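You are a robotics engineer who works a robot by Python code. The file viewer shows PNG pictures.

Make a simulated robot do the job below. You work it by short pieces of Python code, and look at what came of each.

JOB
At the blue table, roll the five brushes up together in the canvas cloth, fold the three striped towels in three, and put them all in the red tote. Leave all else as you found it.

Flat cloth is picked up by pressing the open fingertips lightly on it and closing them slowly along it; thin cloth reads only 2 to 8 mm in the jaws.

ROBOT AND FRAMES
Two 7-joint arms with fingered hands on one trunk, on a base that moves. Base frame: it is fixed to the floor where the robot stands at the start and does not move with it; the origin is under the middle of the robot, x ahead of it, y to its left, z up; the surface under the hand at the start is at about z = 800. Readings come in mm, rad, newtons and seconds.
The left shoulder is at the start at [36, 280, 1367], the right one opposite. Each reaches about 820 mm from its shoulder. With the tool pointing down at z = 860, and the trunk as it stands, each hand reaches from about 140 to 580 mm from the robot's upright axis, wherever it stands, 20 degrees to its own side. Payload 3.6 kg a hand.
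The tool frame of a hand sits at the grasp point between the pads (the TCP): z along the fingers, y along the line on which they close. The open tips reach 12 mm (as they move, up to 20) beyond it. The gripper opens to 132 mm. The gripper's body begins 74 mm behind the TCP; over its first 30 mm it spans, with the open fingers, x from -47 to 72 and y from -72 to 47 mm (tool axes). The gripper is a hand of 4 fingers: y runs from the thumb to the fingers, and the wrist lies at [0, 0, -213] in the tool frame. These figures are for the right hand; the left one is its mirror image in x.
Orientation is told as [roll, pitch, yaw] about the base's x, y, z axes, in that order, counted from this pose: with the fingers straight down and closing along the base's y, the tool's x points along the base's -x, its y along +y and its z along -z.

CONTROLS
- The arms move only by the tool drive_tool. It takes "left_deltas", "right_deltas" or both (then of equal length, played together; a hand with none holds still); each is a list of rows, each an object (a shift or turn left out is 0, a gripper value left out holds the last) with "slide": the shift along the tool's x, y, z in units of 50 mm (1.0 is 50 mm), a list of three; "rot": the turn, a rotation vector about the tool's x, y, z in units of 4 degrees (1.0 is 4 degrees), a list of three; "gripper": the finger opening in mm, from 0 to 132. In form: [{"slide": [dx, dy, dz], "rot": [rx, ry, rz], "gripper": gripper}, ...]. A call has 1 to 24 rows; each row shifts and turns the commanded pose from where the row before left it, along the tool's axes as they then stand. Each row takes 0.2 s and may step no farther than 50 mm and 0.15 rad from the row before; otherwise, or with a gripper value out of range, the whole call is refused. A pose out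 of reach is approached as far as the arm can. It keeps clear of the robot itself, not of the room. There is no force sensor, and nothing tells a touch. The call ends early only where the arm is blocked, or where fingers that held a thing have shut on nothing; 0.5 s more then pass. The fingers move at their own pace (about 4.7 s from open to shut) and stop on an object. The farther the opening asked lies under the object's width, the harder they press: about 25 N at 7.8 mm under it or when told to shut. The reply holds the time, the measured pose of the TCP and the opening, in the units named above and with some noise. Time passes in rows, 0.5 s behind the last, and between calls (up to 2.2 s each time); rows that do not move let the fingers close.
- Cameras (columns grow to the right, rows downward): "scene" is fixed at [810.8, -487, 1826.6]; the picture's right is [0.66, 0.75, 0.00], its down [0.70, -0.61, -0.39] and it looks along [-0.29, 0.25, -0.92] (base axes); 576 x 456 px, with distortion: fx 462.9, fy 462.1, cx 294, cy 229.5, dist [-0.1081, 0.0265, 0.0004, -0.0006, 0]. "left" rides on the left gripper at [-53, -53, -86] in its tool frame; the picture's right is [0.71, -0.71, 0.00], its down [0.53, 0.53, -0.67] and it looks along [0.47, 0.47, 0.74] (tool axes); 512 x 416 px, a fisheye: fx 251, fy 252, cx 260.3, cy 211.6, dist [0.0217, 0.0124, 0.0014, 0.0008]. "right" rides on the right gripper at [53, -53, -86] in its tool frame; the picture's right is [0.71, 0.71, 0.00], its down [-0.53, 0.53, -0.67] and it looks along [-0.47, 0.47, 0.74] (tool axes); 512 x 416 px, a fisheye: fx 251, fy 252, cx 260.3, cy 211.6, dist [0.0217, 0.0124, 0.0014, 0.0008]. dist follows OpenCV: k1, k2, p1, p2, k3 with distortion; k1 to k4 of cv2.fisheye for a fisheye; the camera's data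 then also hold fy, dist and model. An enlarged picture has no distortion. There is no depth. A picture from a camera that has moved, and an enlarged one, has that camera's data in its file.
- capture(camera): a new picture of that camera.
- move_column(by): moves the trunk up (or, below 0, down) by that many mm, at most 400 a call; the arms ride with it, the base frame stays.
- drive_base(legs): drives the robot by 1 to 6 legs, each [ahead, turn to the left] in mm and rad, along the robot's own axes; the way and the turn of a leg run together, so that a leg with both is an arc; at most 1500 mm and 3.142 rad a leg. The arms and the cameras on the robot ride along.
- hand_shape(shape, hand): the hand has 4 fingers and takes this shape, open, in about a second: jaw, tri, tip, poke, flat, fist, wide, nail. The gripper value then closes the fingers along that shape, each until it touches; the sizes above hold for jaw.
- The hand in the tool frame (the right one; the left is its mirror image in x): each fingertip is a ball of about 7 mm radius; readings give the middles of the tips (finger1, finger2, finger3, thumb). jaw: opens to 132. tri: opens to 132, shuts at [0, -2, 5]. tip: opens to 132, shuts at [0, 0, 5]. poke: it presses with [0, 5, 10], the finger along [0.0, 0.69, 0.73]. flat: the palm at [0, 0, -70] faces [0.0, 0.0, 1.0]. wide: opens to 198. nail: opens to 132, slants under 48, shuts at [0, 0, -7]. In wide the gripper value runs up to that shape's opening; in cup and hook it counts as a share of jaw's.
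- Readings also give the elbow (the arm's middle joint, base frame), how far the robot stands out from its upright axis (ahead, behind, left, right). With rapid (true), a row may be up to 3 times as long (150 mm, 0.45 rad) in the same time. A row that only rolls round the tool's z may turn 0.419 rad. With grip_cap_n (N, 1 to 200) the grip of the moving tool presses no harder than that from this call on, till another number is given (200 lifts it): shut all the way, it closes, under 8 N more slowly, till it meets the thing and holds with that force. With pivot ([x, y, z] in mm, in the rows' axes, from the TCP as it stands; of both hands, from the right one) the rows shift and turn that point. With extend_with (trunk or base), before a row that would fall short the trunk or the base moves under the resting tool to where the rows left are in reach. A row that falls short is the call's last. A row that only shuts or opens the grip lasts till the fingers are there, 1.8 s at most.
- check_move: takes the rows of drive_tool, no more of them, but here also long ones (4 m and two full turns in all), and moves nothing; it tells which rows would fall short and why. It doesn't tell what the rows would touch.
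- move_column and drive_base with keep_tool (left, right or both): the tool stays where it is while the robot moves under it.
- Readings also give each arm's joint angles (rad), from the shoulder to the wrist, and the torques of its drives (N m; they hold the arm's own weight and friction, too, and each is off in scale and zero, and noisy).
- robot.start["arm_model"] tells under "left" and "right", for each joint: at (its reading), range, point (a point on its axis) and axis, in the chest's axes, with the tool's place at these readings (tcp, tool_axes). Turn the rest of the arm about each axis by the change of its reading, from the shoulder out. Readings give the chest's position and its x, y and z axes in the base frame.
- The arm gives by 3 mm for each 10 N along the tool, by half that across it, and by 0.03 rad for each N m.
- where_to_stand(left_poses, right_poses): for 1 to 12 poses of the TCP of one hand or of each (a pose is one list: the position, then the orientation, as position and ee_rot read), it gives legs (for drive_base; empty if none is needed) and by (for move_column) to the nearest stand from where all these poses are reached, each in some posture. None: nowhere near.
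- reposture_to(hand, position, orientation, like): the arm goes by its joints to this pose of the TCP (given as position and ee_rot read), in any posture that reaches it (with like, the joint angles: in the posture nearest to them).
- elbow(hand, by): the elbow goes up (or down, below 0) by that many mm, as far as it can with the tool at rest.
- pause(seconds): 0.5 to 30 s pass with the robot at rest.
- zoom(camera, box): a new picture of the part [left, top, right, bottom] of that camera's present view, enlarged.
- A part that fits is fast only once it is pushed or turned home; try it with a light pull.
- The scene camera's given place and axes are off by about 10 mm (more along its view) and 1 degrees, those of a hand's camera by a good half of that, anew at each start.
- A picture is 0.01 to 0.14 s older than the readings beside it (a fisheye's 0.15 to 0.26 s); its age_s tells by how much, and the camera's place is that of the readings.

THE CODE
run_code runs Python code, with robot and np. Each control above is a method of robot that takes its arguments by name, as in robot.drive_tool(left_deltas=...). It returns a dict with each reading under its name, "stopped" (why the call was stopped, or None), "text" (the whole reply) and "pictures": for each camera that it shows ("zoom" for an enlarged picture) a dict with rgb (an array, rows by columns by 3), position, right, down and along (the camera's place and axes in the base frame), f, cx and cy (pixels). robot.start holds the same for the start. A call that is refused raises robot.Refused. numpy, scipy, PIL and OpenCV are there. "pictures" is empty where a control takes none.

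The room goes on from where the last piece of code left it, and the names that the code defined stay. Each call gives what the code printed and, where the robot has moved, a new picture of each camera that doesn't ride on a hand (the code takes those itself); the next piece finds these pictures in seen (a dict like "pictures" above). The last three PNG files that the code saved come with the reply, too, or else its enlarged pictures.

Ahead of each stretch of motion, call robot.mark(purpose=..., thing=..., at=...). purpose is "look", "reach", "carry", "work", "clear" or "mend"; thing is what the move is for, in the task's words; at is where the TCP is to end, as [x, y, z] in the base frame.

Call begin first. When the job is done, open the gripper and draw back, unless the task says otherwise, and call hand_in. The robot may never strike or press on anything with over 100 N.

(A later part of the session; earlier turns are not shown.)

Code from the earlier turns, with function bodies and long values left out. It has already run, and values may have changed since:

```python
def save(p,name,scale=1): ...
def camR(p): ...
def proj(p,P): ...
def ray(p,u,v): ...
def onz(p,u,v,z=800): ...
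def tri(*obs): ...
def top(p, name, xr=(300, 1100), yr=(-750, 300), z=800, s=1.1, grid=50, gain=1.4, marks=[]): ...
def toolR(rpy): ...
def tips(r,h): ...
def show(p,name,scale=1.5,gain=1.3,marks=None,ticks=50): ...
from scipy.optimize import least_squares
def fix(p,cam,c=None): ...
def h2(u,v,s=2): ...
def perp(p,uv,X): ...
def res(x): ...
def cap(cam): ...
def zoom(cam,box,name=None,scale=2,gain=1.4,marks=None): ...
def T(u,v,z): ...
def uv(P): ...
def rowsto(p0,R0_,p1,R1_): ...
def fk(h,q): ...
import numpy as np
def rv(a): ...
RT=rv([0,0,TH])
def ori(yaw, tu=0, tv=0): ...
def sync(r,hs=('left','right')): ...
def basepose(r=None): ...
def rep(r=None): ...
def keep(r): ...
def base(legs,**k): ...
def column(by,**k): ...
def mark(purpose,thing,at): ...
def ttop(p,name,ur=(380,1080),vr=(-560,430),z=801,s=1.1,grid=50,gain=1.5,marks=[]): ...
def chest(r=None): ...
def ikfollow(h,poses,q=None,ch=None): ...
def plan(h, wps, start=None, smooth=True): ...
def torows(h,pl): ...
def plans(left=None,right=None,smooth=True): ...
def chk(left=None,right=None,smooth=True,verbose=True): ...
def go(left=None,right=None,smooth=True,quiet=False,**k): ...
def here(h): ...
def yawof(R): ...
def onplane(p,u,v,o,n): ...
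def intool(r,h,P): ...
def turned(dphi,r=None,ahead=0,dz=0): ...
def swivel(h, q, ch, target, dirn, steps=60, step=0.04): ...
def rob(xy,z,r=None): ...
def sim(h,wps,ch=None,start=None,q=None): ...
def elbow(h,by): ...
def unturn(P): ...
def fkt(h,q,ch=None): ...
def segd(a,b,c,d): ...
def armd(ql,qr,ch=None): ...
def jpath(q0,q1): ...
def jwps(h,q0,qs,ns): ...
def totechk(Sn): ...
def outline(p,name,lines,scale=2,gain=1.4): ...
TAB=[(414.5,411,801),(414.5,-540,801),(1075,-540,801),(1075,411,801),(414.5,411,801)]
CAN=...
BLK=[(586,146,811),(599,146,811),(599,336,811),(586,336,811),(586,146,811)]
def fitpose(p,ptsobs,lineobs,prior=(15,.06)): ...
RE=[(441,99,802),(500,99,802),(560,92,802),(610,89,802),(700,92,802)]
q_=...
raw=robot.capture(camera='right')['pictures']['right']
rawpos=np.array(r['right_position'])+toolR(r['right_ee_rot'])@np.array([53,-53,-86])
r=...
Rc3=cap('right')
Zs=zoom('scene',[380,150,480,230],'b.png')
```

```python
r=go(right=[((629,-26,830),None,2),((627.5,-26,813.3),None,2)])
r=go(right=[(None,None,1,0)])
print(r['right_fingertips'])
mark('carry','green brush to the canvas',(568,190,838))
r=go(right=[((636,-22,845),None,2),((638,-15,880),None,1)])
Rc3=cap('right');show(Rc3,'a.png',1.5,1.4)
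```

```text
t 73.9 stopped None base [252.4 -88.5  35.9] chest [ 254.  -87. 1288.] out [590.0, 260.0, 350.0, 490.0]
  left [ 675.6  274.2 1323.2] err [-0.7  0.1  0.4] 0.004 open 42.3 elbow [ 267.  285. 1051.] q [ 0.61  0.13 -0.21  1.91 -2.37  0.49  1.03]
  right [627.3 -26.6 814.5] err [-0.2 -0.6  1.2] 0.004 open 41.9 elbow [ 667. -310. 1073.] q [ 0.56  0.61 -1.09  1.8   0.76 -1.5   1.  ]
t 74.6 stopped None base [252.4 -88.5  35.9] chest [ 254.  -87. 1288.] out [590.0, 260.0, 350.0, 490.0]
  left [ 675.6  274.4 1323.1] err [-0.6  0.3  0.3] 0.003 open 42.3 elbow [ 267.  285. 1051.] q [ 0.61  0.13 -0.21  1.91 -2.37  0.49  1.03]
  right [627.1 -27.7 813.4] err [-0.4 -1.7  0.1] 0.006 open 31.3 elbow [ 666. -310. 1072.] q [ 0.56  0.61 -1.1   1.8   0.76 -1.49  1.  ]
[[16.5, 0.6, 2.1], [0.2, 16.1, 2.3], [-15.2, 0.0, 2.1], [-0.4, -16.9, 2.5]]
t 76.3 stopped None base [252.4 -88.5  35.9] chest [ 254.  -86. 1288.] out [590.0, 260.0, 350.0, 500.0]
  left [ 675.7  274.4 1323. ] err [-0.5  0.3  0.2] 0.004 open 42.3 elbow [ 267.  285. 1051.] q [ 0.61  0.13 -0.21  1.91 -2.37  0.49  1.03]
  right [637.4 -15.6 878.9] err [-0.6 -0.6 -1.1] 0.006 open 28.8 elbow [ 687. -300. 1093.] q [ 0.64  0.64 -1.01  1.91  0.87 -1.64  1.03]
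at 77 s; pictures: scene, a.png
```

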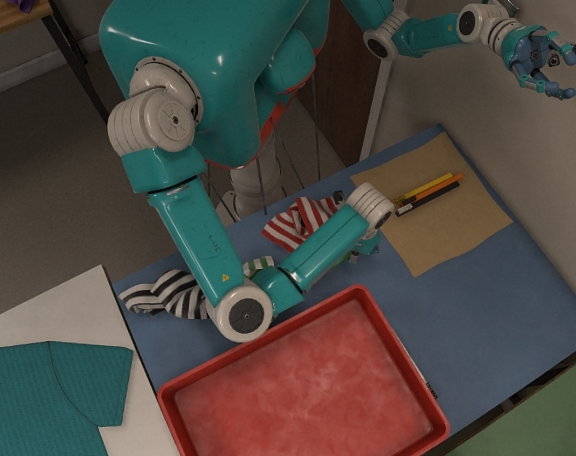

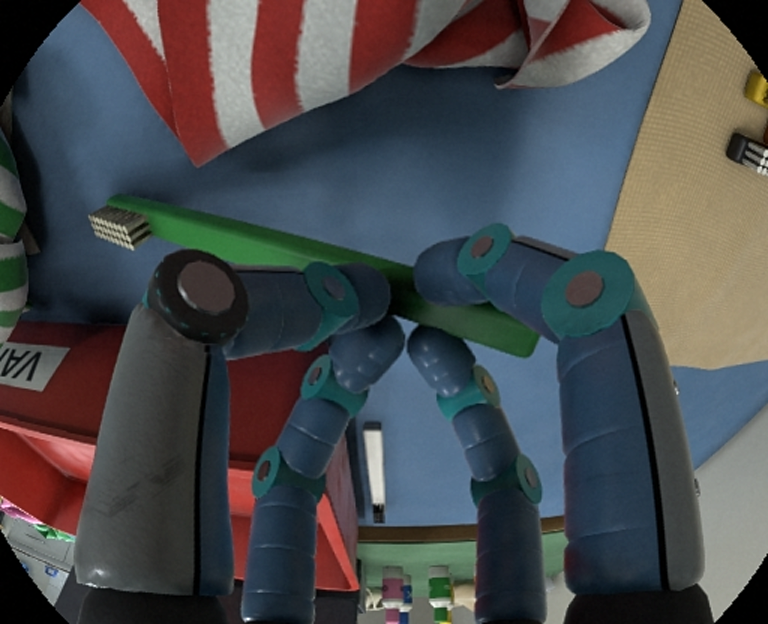

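```python
mark('mend','green brush',(635,-55,812))
r=go(right=[((638,-20,845),None,2),((638,-24,818),None,2)],quiet=True)
r=go(right=[(None,None,1,44)],quiet=True)
r=go(right=[((636,-52,826),ori(-49),3),(None,None,1)])
Rc3=cap('right');show(Rc3,'a.png',2,1.4);ttop(Rc3,'c.png',ur=(560,720),vr=(-190,60),z=810,s=3.5,grid=20,marks=list(uv(tips(r,'right'))));
```

```text
t 80.0 stopped None base [252.4 -88.5  35.9] chest [ 254.  -87. 1288.] out [590.0, 260.0, 350.0, 520.0]
  left [ 675.9  274.3 1323.1] err [-0.4  0.2  0.3] 0.004 open 42.3 elbow [ 267.  285. 1051.] q [ 0.61  0.13 -0.21  1.91 -2.37  0.49  1.03]
  right [635.4 -53.1 825.4] err [-0.6 -1.1 -0.6] 0.002 open 44.3 elbow [ 670. -338. 1080.] q [ 0.52  0.7  -1.06  1.89  0.78 -1.5   1.05]
at 80 s; pictures: scene, a.png, c.png
```

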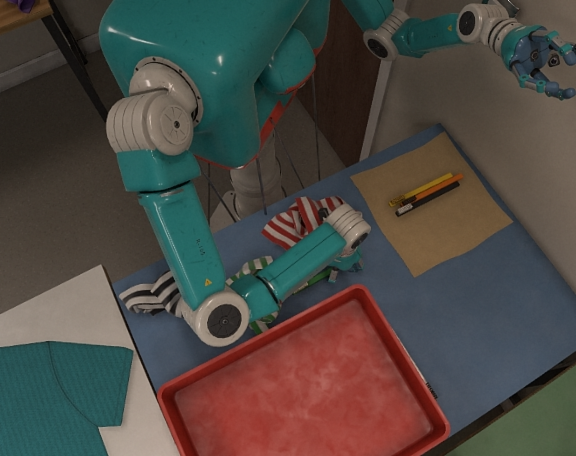

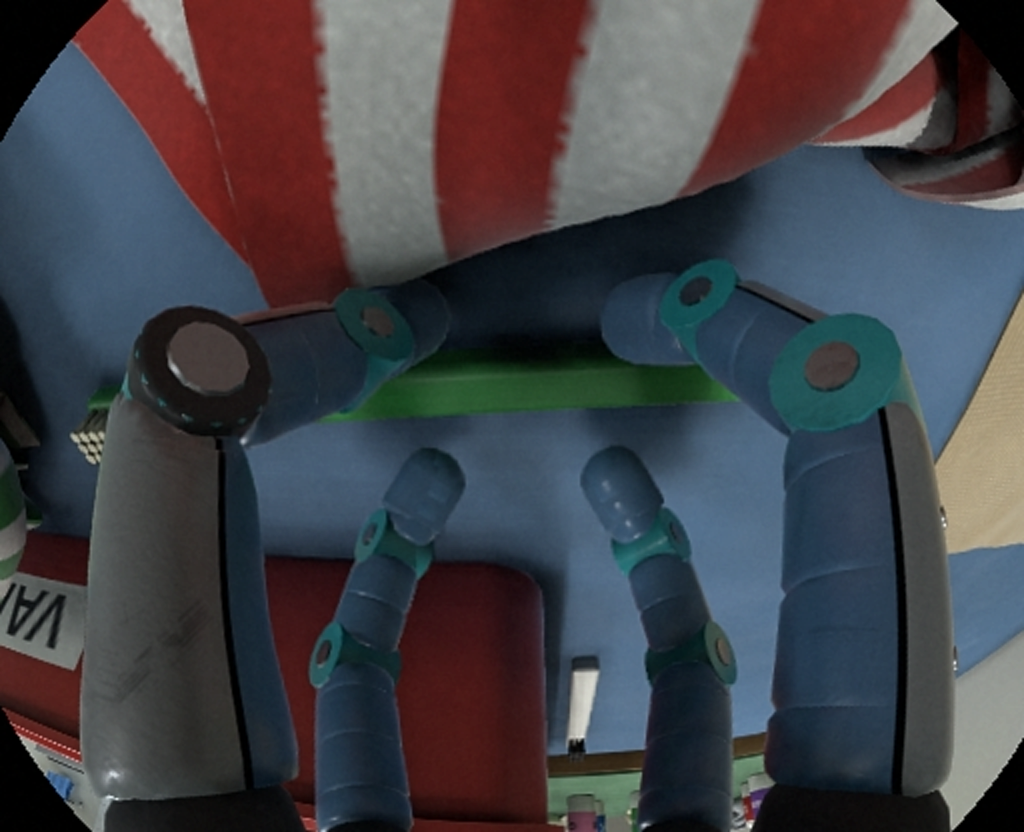

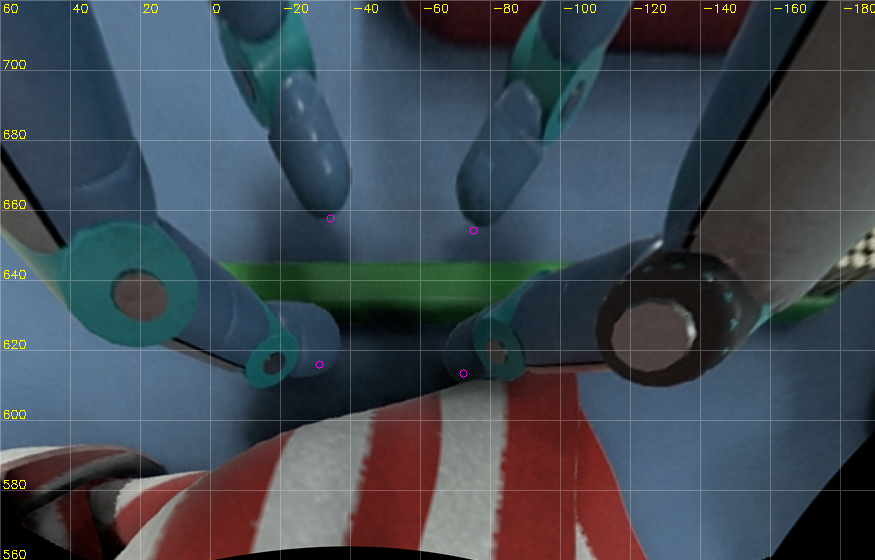

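```python
r=go(right=[((639,-55,818),ori(-45),1),((639,-55,812),None,2)])
print(r['right_fingertips'])
r=go(right=[(None,None,1,0)],grip_cap_n=7)
print(r['right_fingertips'],uv(tips(r,'right')))
Rc3=cap('right');show(Rc3,'a.png',1.5,1.4)
```

```text
t 80.8 stopped None base [252.4 -88.5  35.9] chest [ 254.  -87. 1289.] out [590.0, 260.0, 350.0, 520.0]
  left [ 675.1  274.  1323.7] err [-1.2 -0.1  0.9] 0.004 open 42.3 elbow [ 267.  285. 1051.] q [ 0.61  0.13 -0.21  1.91 -2.37  0.49  1.03]
  right [638.6 -55.4 815. ] err [-0.4 -0.4  3. ] 0.002 open 44.6 elbow [ 670. -339. 1081.] q [ 0.52  0.7  -1.08  1.86  0.77 -1.46  0.97]
[[27.3, 0.1, 4.8], [-0.3, 27.3, 5.0], [-29.2, -0.4, 5.7], [-0.1, -29.5, 5.3]]
t 82.7 stopped None base [252.4 -88.5  35.9] chest [ 254.  -87. 1288.] out [590.0, 260.0, 350.0, 520.0]
  left [ 675.2  274.  1323.6] err [-1.1 -0.1  0.8] 0.004 open 42.3 elbow [ 267.  285. 1051.] q [ 0.61  0.13 -0.21  1.91 -2.37  0.49  1.03]
  right [638.  -55.  813.9] err [-1.   0.   1.9] 0.000 open 23.6 elbow [ 670. -338. 1080.] q [ 0.52  0.7  -1.08  1.85  0.78 -1.46  0.97]
[[15.0, 0.0, 4.2], [0.2, 16.9, 4.4], [-16.9, 0.0, 4.3], [0.3, -14.9, 4.1]] [[627.385 -44.375 809.7  ]
 [649.801 -42.894 809.5  ]
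 [649.938 -66.936 809.6  ]
 [627.24  -65.306 809.8  ]]
at 83 s; pictures: scene, a.png
```

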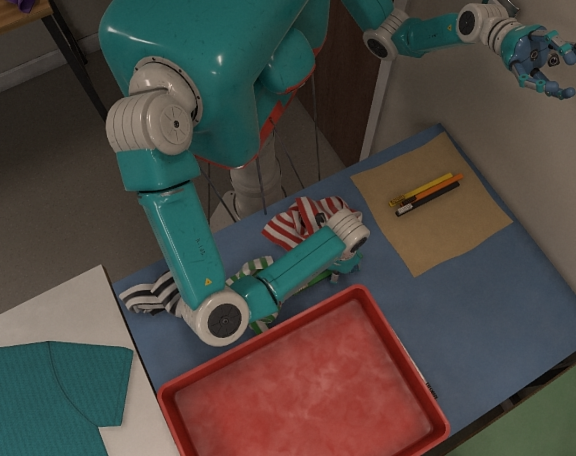

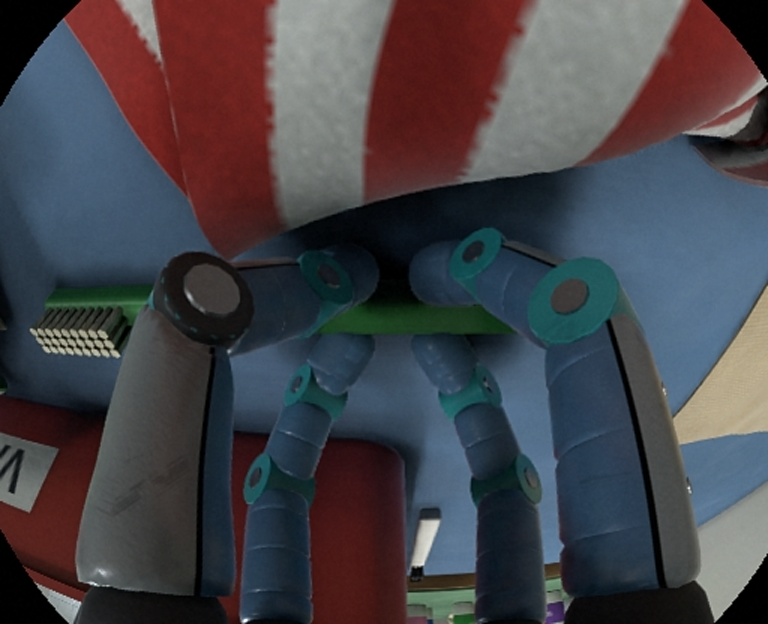

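```python
mark('carry','green brush to the canvas',(568,215,838))
r=go(right=[((640,-54,830),None,2),((640,-45,875),None,2)])
print(r['right_fingertips'])
Rc3=cap('right');show(Rc3,'a.png',1.5,1.4);ttop(Rc3,'c.png',ur=(560,720),vr=(-190,60),z=871,s=3.5,grid=20,marks=list(uv(tips(r,'right'))));
```

```text
t 83.9 stopped None base [252.4 -88.5  35.9] chest [ 255.  -86. 1288.] out [590.0, 260.0, 350.0, 520.0]
  left [ 675.7  274.4 1323.1] err [-0.5  0.3  0.3] 0.004 open 42.3 elbow [ 267.  285. 1051.] q [ 0.61  0.13 -0.21  1.91 -2.37  0.49  1.03]
  right [638.9 -45.6 874.5] err [-1.1 -0.6 -0.5] 0.002 open 22.9 elbow [ 686. -331. 1097.] q [ 0.59  0.72 -1.01  1.99  0.87 -1.61  1.03]
[[15.7, 0.5, 5.0], [0.2, 16.9, 4.4], [-16.9, 0.0, 4.3], [0.3, -14.9, 4.1]]
at 84 s; pictures: scene, a.png, c.png
```

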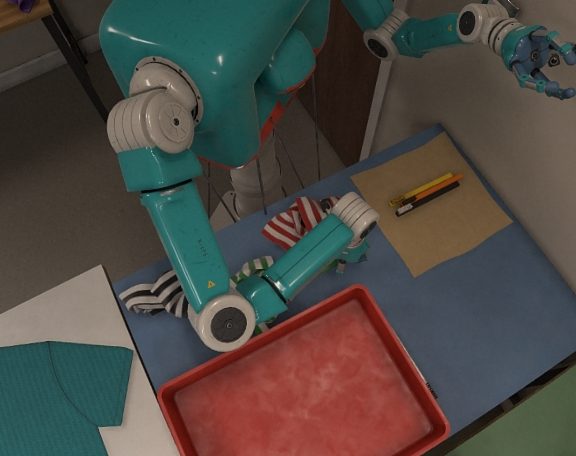

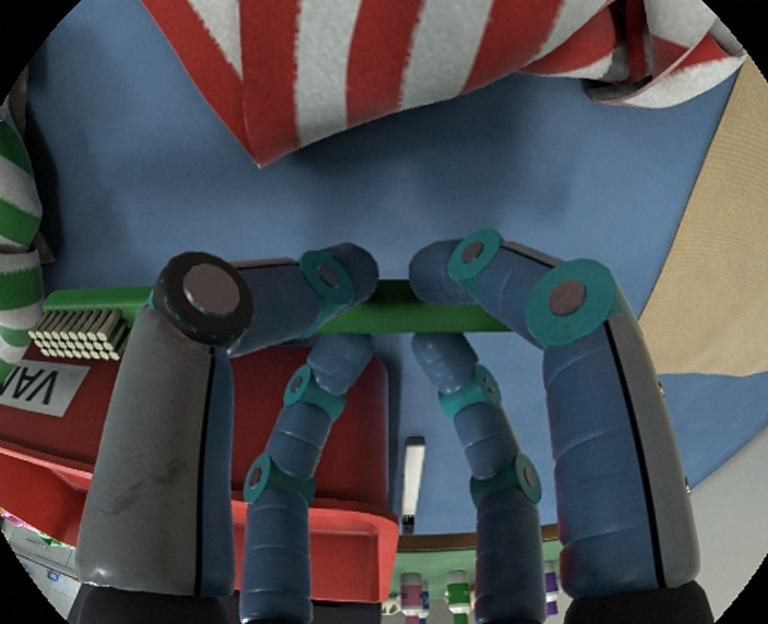

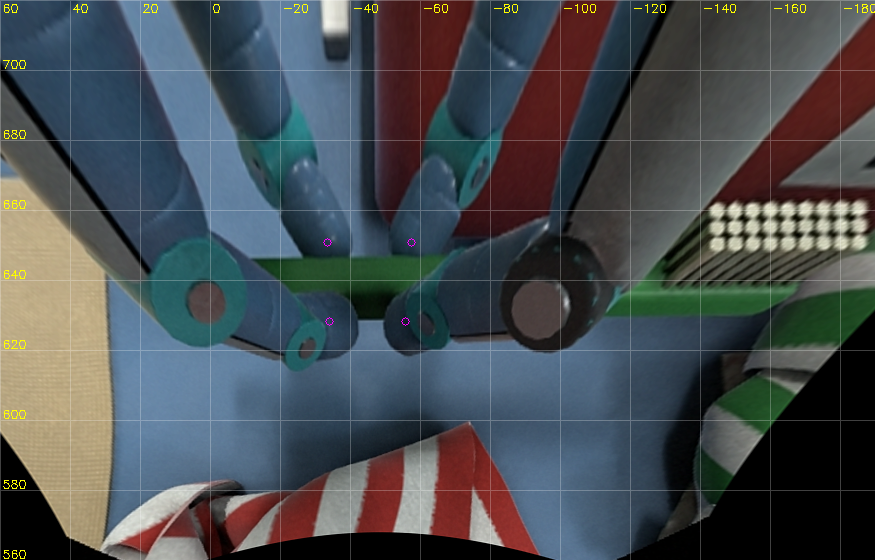

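```python
Rw=[((635,-15,912),ori(-38),2),((625,60,917),ori(30),4),((595,160,895),ori(95),4),((569,214,856),ori(133.5),3),((568.5,216,837.5),None,3)]
chk(right=Rw)
r=go(right=Rw,rapid=True)
Zs=zoom('scene',[380,150,480,230],'a.png')
mark('clear','green brush',(568,214,870))
r=go(right=[(None,None,1,32)],quiet=True)
r=go(right=[((569,214,872),None,2)])
Zs=zoom('scene',[380,150,480,230],'b.png')
Rw=[((680,130,925),ori(100),4,128),((850,25,930),ori(45),6),((850,25,880),None,2),((850,12,815),None,3)]
chk(right=Rw)
```

```text
right rows 16 max step 28.6 rot 0.297 model: q [ 1.18 -0.09 -1.46  0.78  1.25 -1.22 -2.13] elbow [ 593.  -51. 1159.] max v -51 min z 1105 err 0.0
['every row is in reach']
t 87.5 stopped None base [252.4 -88.5  35.9] chest [ 255.  -86. 1288.] out [590.0, 260.0, 350.0, 360.0]
  left [ 675.9  274.4 1323. ] err [-0.4  0.3  0.2] 0.004 open 42.3 elbow [ 267.  285. 1051.] q [ 0.61  0.13 -0.21  1.91 -2.37  0.49  1.03]
  right [568.  215.8 836.3] err [-0.5 -0.2 -1.2] 0.005 open 22.5 elbow [ 593.  -53. 1157.] q [ 1.17 -0.09 -1.44  0.78  1.23 -1.23 -2.13]
t 89.7 stopped None base [252.4 -88.5  35.9] chest [ 254.  -87. 1289.] out [590.0, 260.0, 350.0, 350.0]
  left [ 675.7  274.5 1323. ] err [-0.6  0.4  0.2] 0.004 open 42.3 elbow [ 267.  286. 1052.] q [ 0.61  0.13 -0.22  1.91 -2.37  0.49  1.03]
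  right [568.2 213.8 870.6] err [-0.8 -0.2 -1.4] 0.003 open 32.4 elbow [ 617.  -58. 1176.] q [ 1.22 -0.01 -1.44  0.95  1.26 -1.28 -2.05]
right rows 15 max step 43.6 rot 0.160 model: q [ 0.98  0.52 -1.25  0.83  1.3  -1.15 -1.23] elbow [ 712. -210. 1153.] max v -81 min z 1153 err 0.0
['every row is in reach']
at 90 s; pictures: scene, a.png, b.png
```

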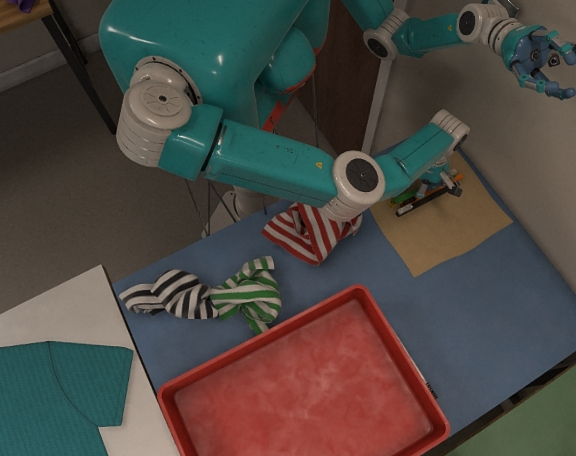

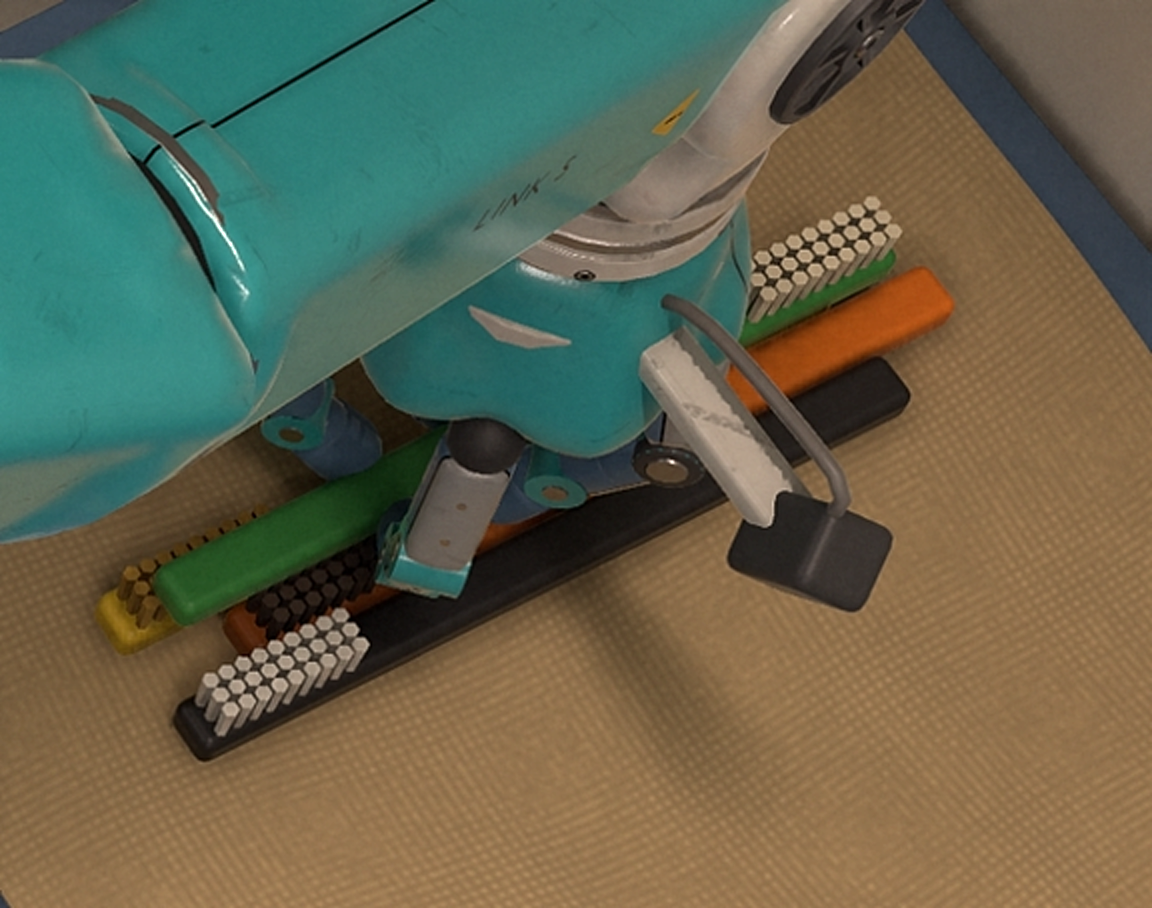

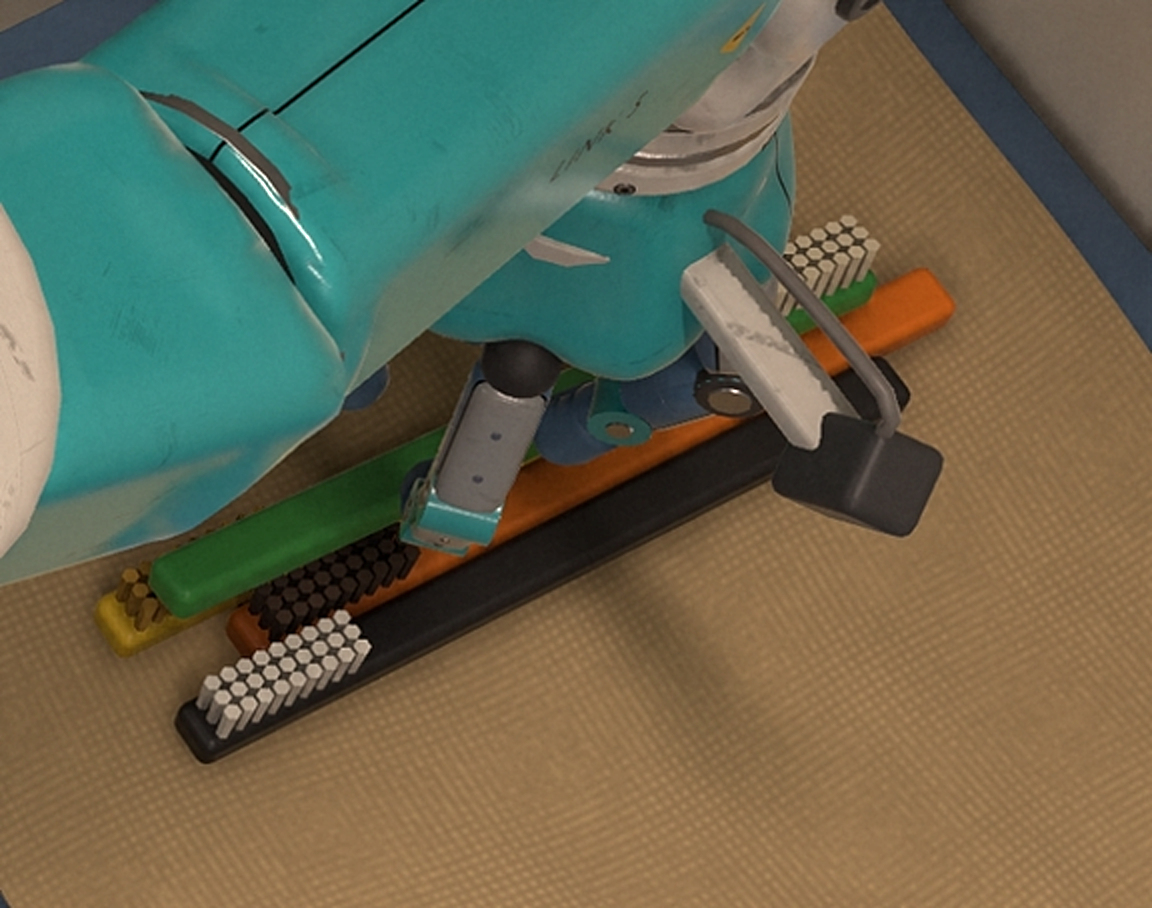

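```python
for uu in (870,880,890):
    chk(right=[((680,130,925),ori(80),4,128),((uu,25,930),ori(-45),8),((uu,25,880),None,2),((uu,11,815),None,3)])
mark('reach','white brush',(878,11,815))
r=go(right=[((660,150,915),ori(85),4,128),((800,55,925),ori(0),6),((874,30,905),ori(-44),4),((876,27,870),ori(-45),2),((876,26,865),None,2)],rapid=True)
Rc3=cap('right');show(Rc3,'a.png',2,1.4);ttop(Rc3,'c.png',ur=(780,1060),vr=(-90,110),z=810,s=3.2,grid=20,marks=list(uv(tips(r,'right'))));print(r['right_fingertips'])
Zs=zoom('scene',[350,280,480,430],'b.png',marks=tips(r,'right'))
```

```text
right rows 17 max step 41.2 rot 0.273 model: q [ 0.96  0.45 -1.08  0.66  1.2  -1.19  0.2 ] elbow [ 702. -194. 1145.] max v -83 min z 1145 err 0.0
['every row is in reach']
right rows 17 max step 40.9 rot 0.273 model: q [ 0.99  0.41 -1.08  0.55  1.23 -1.18  0.13] elbow [ 698. -179. 1148.] max v -82 min z 1148 err 0.0
['every row is in reach']
right rows 17 max step 40.7 rot 0.273 model: q [ 1.03  0.34 -1.06  0.36  1.26 -1.15  0.02] elbow [ 690. -156. 1153.] max v -82 min z 1153 err 0.0
['every row is in reach']
t 94.3 stopped None base [252.4 -88.5  35.9] chest [ 254.  -87. 1289.] out [650.0, 260.0, 350.0, 440.0]
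  left [ 675.9  274.4 1323. ] err [-0.4  0.3  0.2] 0.004 open 42.3 elbow [ 267.  286. 1052.] q [ 0.61  0.13 -0.22  1.91 -2.37  0.49  1.03]
  right [875.5  25.2 864.4] err [-0.5 -0.8 -0.6] 0.005 open 128.7 elbow [ 715. -201. 1163.] q [ 1.    0.51 -1.02  0.8   1.18 -1.32  0.27]
[[71.2, -0.2, 6.0], [0.6, 70.0, 6.0], [-71.3, -0.1, 5.1], [-0.3, -71.4, 4.7]]
at 94 s; pictures: scene, a.png, c.png, b.png
```

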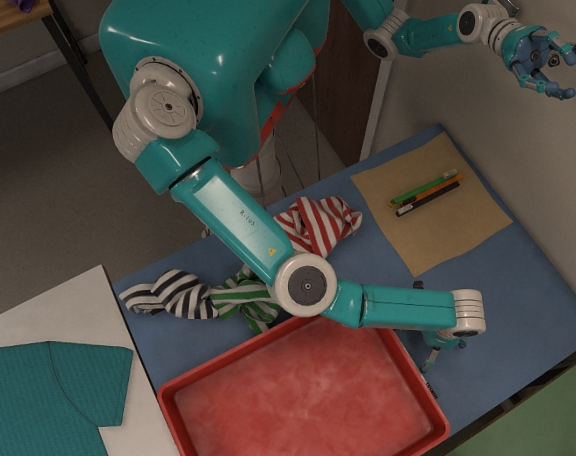

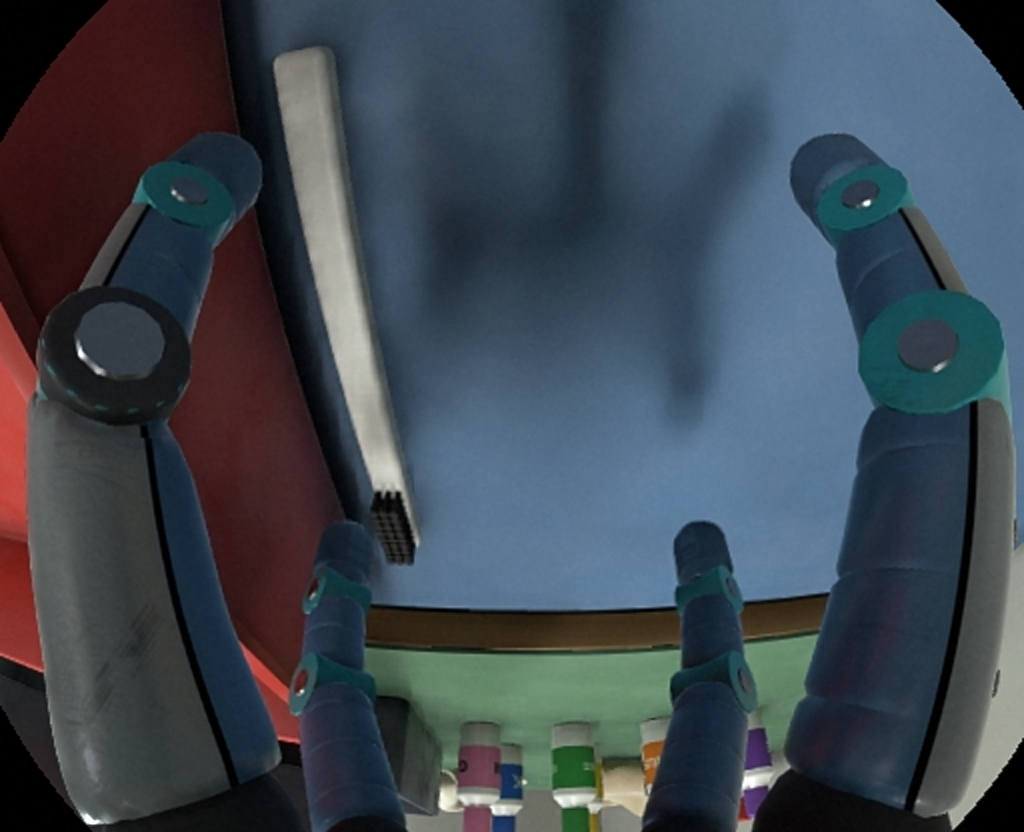

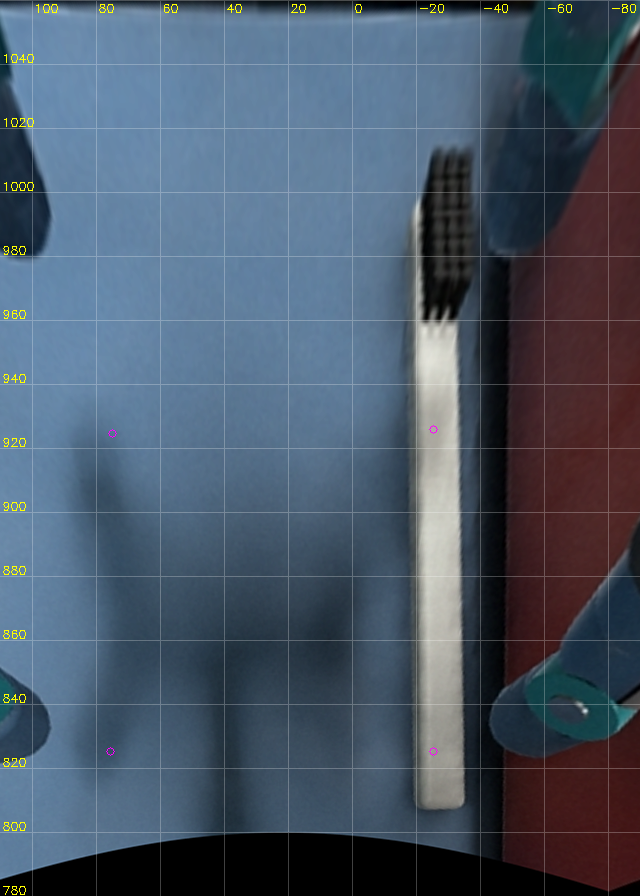

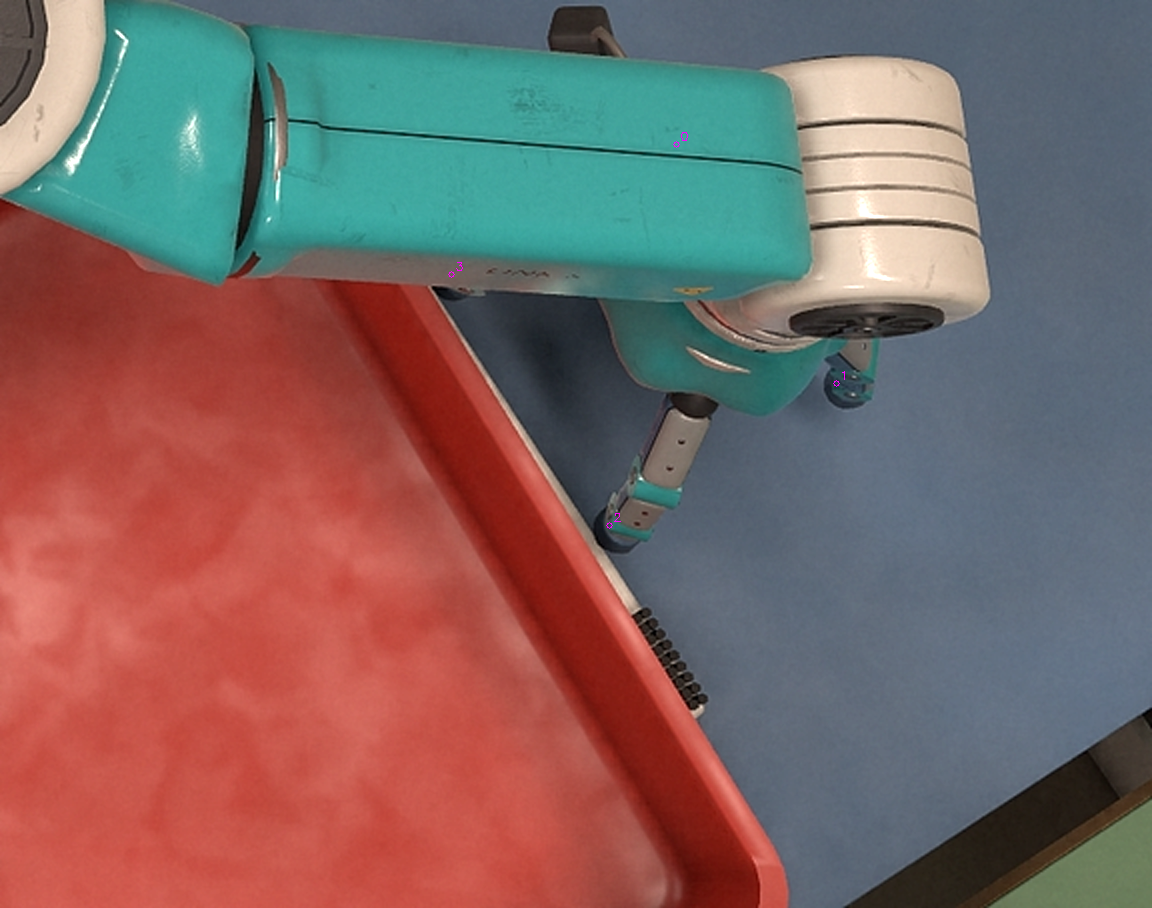

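```python
r=go(right=[((878,23,842),ori(-44.5),2),((879,9.5,831),None,2),((879,9,817.5),None,2)])
Rc3=cap('right');show(Rc3,'a.png',1.5,1.5)
r=go(right=[(None,None,2,[48,48])])
print(r['right_fingertips'],r['right_joint torques'])
Rc3=cap('right');show(Rc3,'b.png',1.5,1.5);ttop(Rc3,'c.png',ur=(780,1060),vr=(-90,110),z=810,s=3.2,grid=20,marks=list(uv(tips(r,'right'))));totechk(cap('scene'))
```

```text
t 96.0 stopped None base [252.4 -88.5  35.9] chest [ 254.  -86. 1289.] out [640.0, 260.0, 350.0, 420.0]
  left [ 675.9  274.7 1322.9] err [-0.4  0.6  0.1] 0.004 open 42.3 elbow [ 267.  285. 1052.] q [ 0.61  0.13 -0.22  1.91 -2.37  0.49  1.03]
  right [878.4   8.5 817.3] err [-0.6 -0.5 -0.2] 0.008 open 128.5 elbow [ 702. -192. 1144.] q [ 0.96  0.44 -1.02  0.63  1.16 -1.22  0.16]
t 98.4 stopped None base [252.4 -88.5  35.9] chest [ 254.  -87. 1289.] out [620.0, 260.0, 350.0, 420.0]
  left [ 675.9  274.4 1323. ] err [-0.4  0.3  0.2] 0.004 open 42.3 elbow [ 267.  286. 1052.] q [ 0.61  0.13 -0.22  1.91 -2.37  0.49  1.03]
  right [878.3   8.3 817.1] err [-0.7 -0.7 -0.4] 0.007 open 48.2 elbow [ 702. -192. 1144.] q [ 0.96  0.44 -1.02  0.64  1.16 -1.21  0.16]
[[30.1, -0.2, 4.8], [0.0, 30.3, 5.3], [-28.7, 0.1, 5.0], [0.0, -30.8, 4.6]] [14.96, 3.18, 3.8, 1.21, -0.06, 0.0, 0.13]
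tote px shift [array([-1.2,  3.7]), array([1.9, 1.4]), array([0.5, 0.5])]
at 98 s; pictures: scene, a.png, b.png, c.png
```

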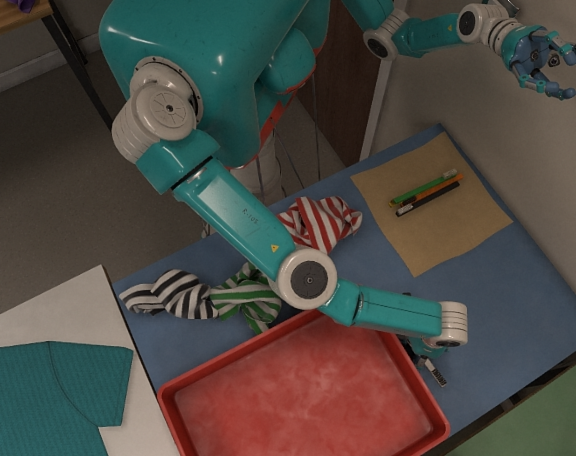

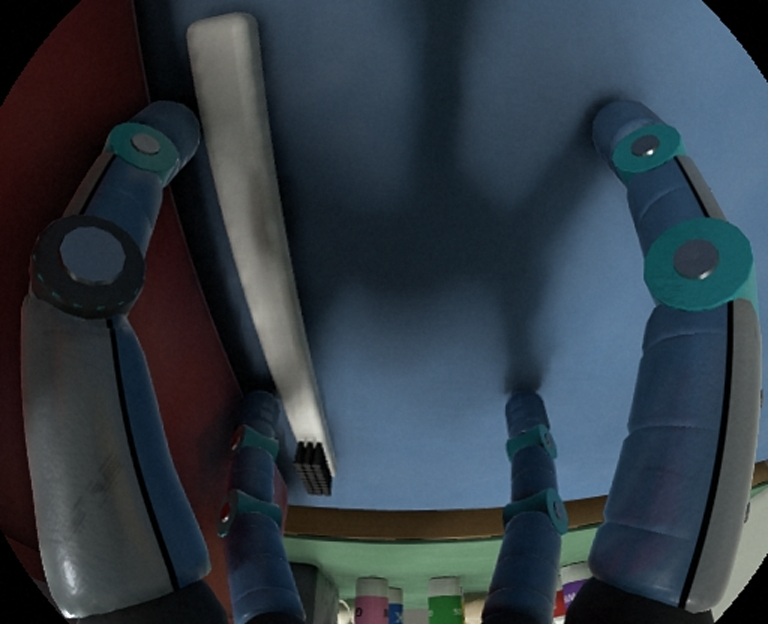

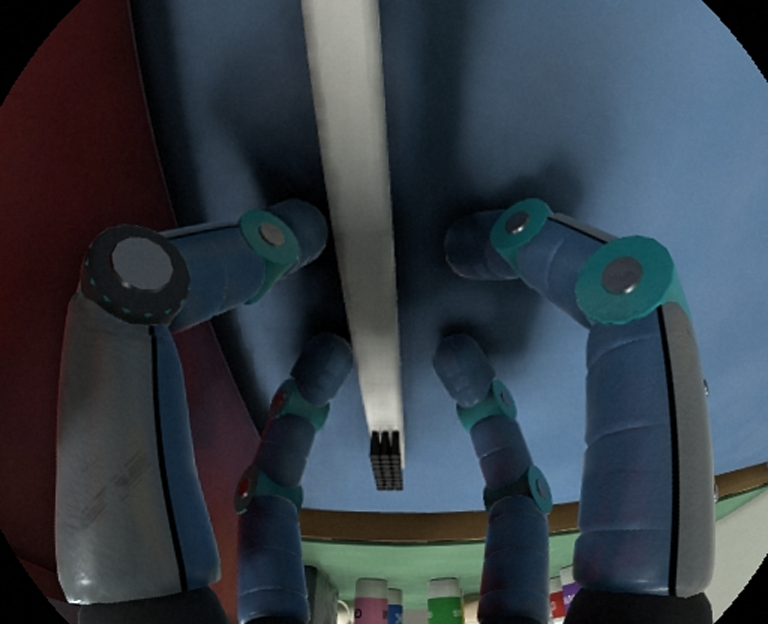

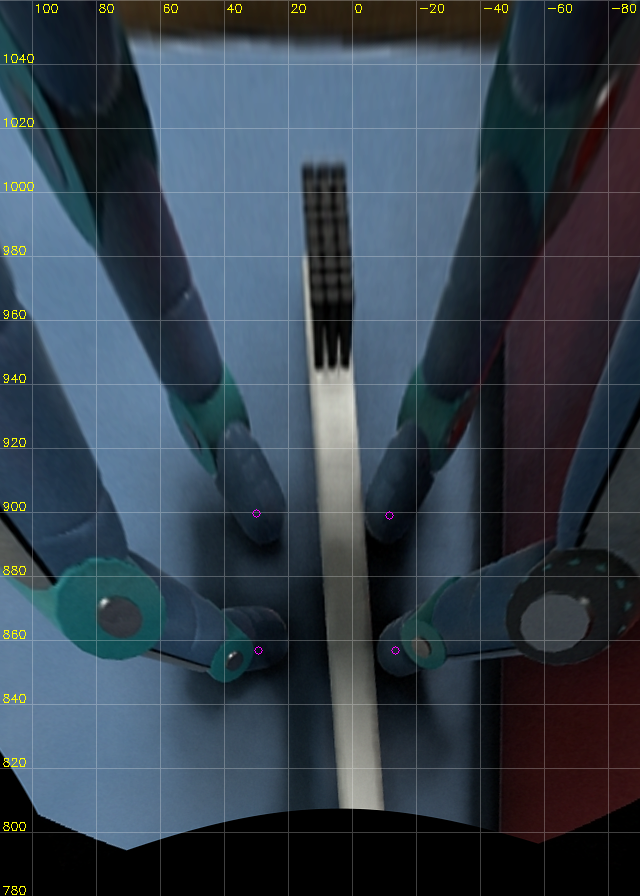

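```python
r=go(right=[((879,7,812),ori(-43.5),2)])
r=go(right=[(None,None,1,0)])
print(r['right_fingertips'],uv(tips(r,'right')))
mark('carry','white brush to the canvas',(586,232,846))
r=go(right=[((876,12,830),None,2),((865,30,870),None,2)])
Rc3=cap('right');show(Rc3,'a.png',1.5,1.4);ttop(Rc3,'c.png',ur=(760,1020),vr=(-40,100),z=866,s=3.2,grid=20,marks=list(uv(tips(r,'right'))));
Zs=zoom('scene',[380,150,480,230]);ttop(Zs,'b.png',ur=(520,640),vr=(120,380),z=823,s=4,grid=20);
```

```text
t 99.3 stopped None base [252.4 -88.5  35.9] chest [ 254.  -87. 1289.] out [620.0, 260.0, 350.0, 420.0]
  left [ 675.2  274.4 1323.1] err [-1.1  0.3  0.3] 0.004 open 42.3 elbow [ 267.  286. 1052.] q [ 0.61  0.13 -0.22  1.91 -2.37  0.49  1.03]
  right [879.    8.3 815.7] err [0.  1.3 3.7] 0.006 open 48.8 elbow [ 701. -193. 1143.] q [ 0.96  0.44 -1.02  0.63  1.16 -1.2   0.13]
t 101.3 stopped None base [252.4 -88.5  35.9] chest [ 254.  -87. 1289.] out [610.0, 260.0, 350.0, 420.0]
  left [ 674.9  274.  1323.5] err [-1.4 -0.1  0.7] 0.005 open 42.3 elbow [ 267.  286. 1052.] q [ 0.61  0.13 -0.22  1.91 -2.37  0.49  1.03]
  right [878.5   6.8 815.4] err [-0.5 -0.2  3.4] 0.001 open 22.0 elbow [ 701. -192. 1143.] q [ 0.96  0.44 -1.02  0.62  1.16 -1.21  0.13]
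[[17.9, 0.3, 3.5], [0.1, 17.1, 5.0], [-16.2, -0.1, 4.3], [-0.2, -16.3, 5.0]] [[865.744  19.339 811.9  ]
 [890.219  19.287 810.383]
 [890.218  -4.409 811.1  ]
 [867.461  -5.161 810.416]]
t 102.7 stopped None base [252.4 -88.5  35.9] chest [ 255.  -87. 1289.] out [620.0, 260.0, 350.0, 440.0]
  left [ 676.3  274.4 1323.2] err [0.1 0.3 0.4] 0.003 open 42.3 elbow [ 267.  286. 1052.] q [ 0.61  0.13 -0.22  1.91 -2.37  0.49  1.03]
  right [864.4  29.  869.6] err [-0.6 -1.  -0.4] 0.003 open 21.6 elbow [ 720. -209. 1165.] q [ 1.    0.54 -1.06  0.9   1.19 -1.32  0.32]
at 103 s; pictures: scene, a.png, c.png, b.png
```

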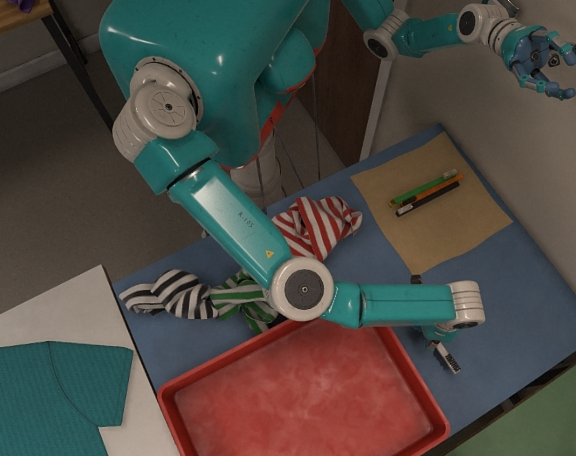

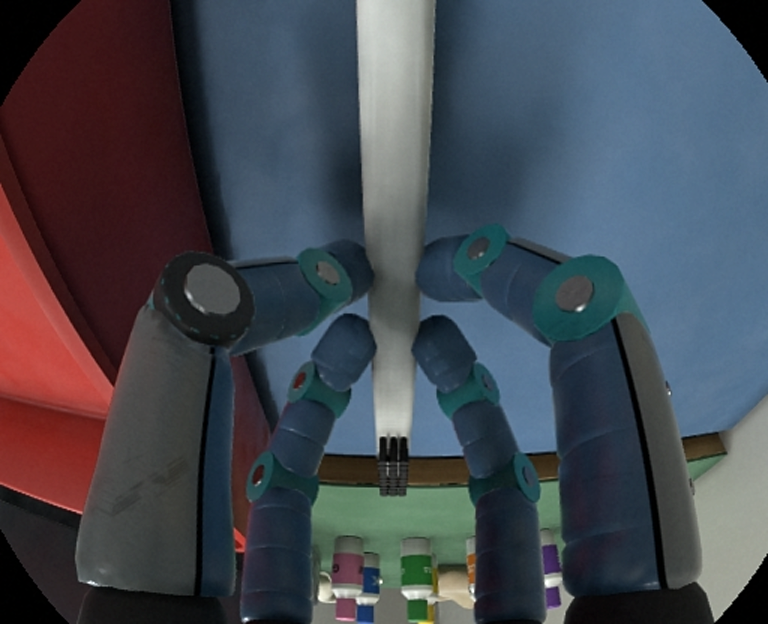

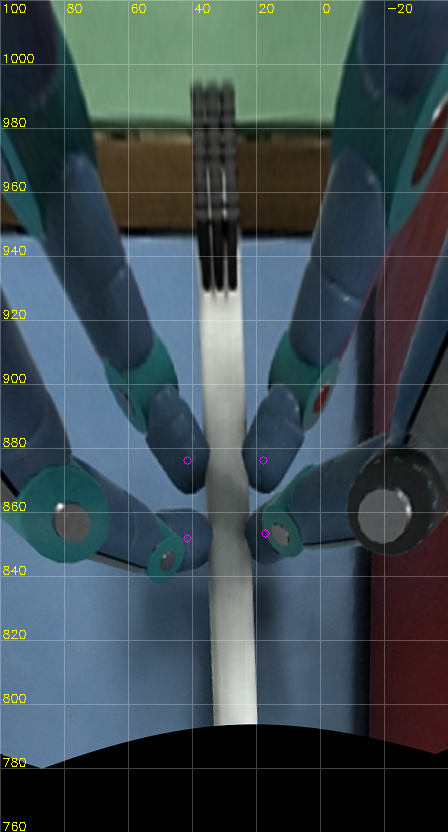

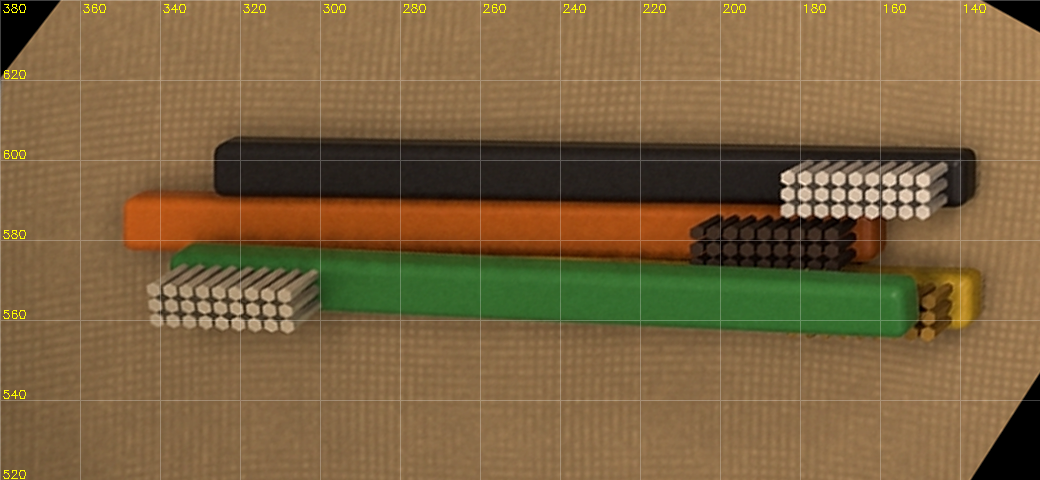

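```python
Rw=[((780,90,890),ori(-15),3),((650,190,885),ori(30),5),((588,227,860),ori(44),3),((586.5,228,843),None,3)]
chk(right=Rw)
r=go(right=Rw,rapid=True)
mark('clear','white brush',(586,226,880))
r=go(right=[(None,None,1,30)],quiet=True)
r=go(right=[((586,226,880),None,2)])
Zs=zoom('scene',[380,150,480,230],'b.png');Rc3=cap('right');show(Rc3,'a.png',1.5,1.4)
```

```text
right rows 14 max step 36.4 rot 0.166 model: q [ 1.16 -0.15 -1.32  0.61  1.17 -1.25 -0.7 ] elbow [ 577.  -43. 1158.] max v -43 min z 1158 err 0.0
['every row is in reach']
t 106.2 stopped None base [252.4 -88.5  35.9] chest [ 254.  -87. 1290.] out [590.0, 260.0, 350.0, 360.0]
  left [ 675.6  274.1 1323.3] err [-0.7 -0.   0.5] 0.005 open 42.3 elbow [ 267.  286. 1052.] q [ 0.61  0.13 -0.22  1.9  -2.37  0.49  1.02]
  right [585.9 227.8 844.8] err [-0.6 -0.2  1.8] 0.003 open 21.8 elbow [ 584.  -42. 1168.] q [ 1.21 -0.13 -1.44  0.65  1.29 -1.21 -0.67]
t 108.6 stopped None base [252.4 -88.5  35.9] chest [ 254.  -86. 1290.] out [590.0, 260.0, 350.0, 360.0]
  left [ 675.9  274.4 1323.1] err [-0.4  0.3  0.3] 0.004 open 42.3 elbow [ 267.  286. 1052.] q [ 0.61  0.13 -0.22  1.9  -2.37  0.49  1.03]
  right [586.2 225.6 880.2] err [ 0.2 -0.4  0.2] 0.005 open 29.9 elbow [ 611.  -50. 1183.] q [ 1.25 -0.03 -1.41  0.84  1.29 -1.28 -0.57]
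at 109 s; pictures: scene, b.png, a.png
```

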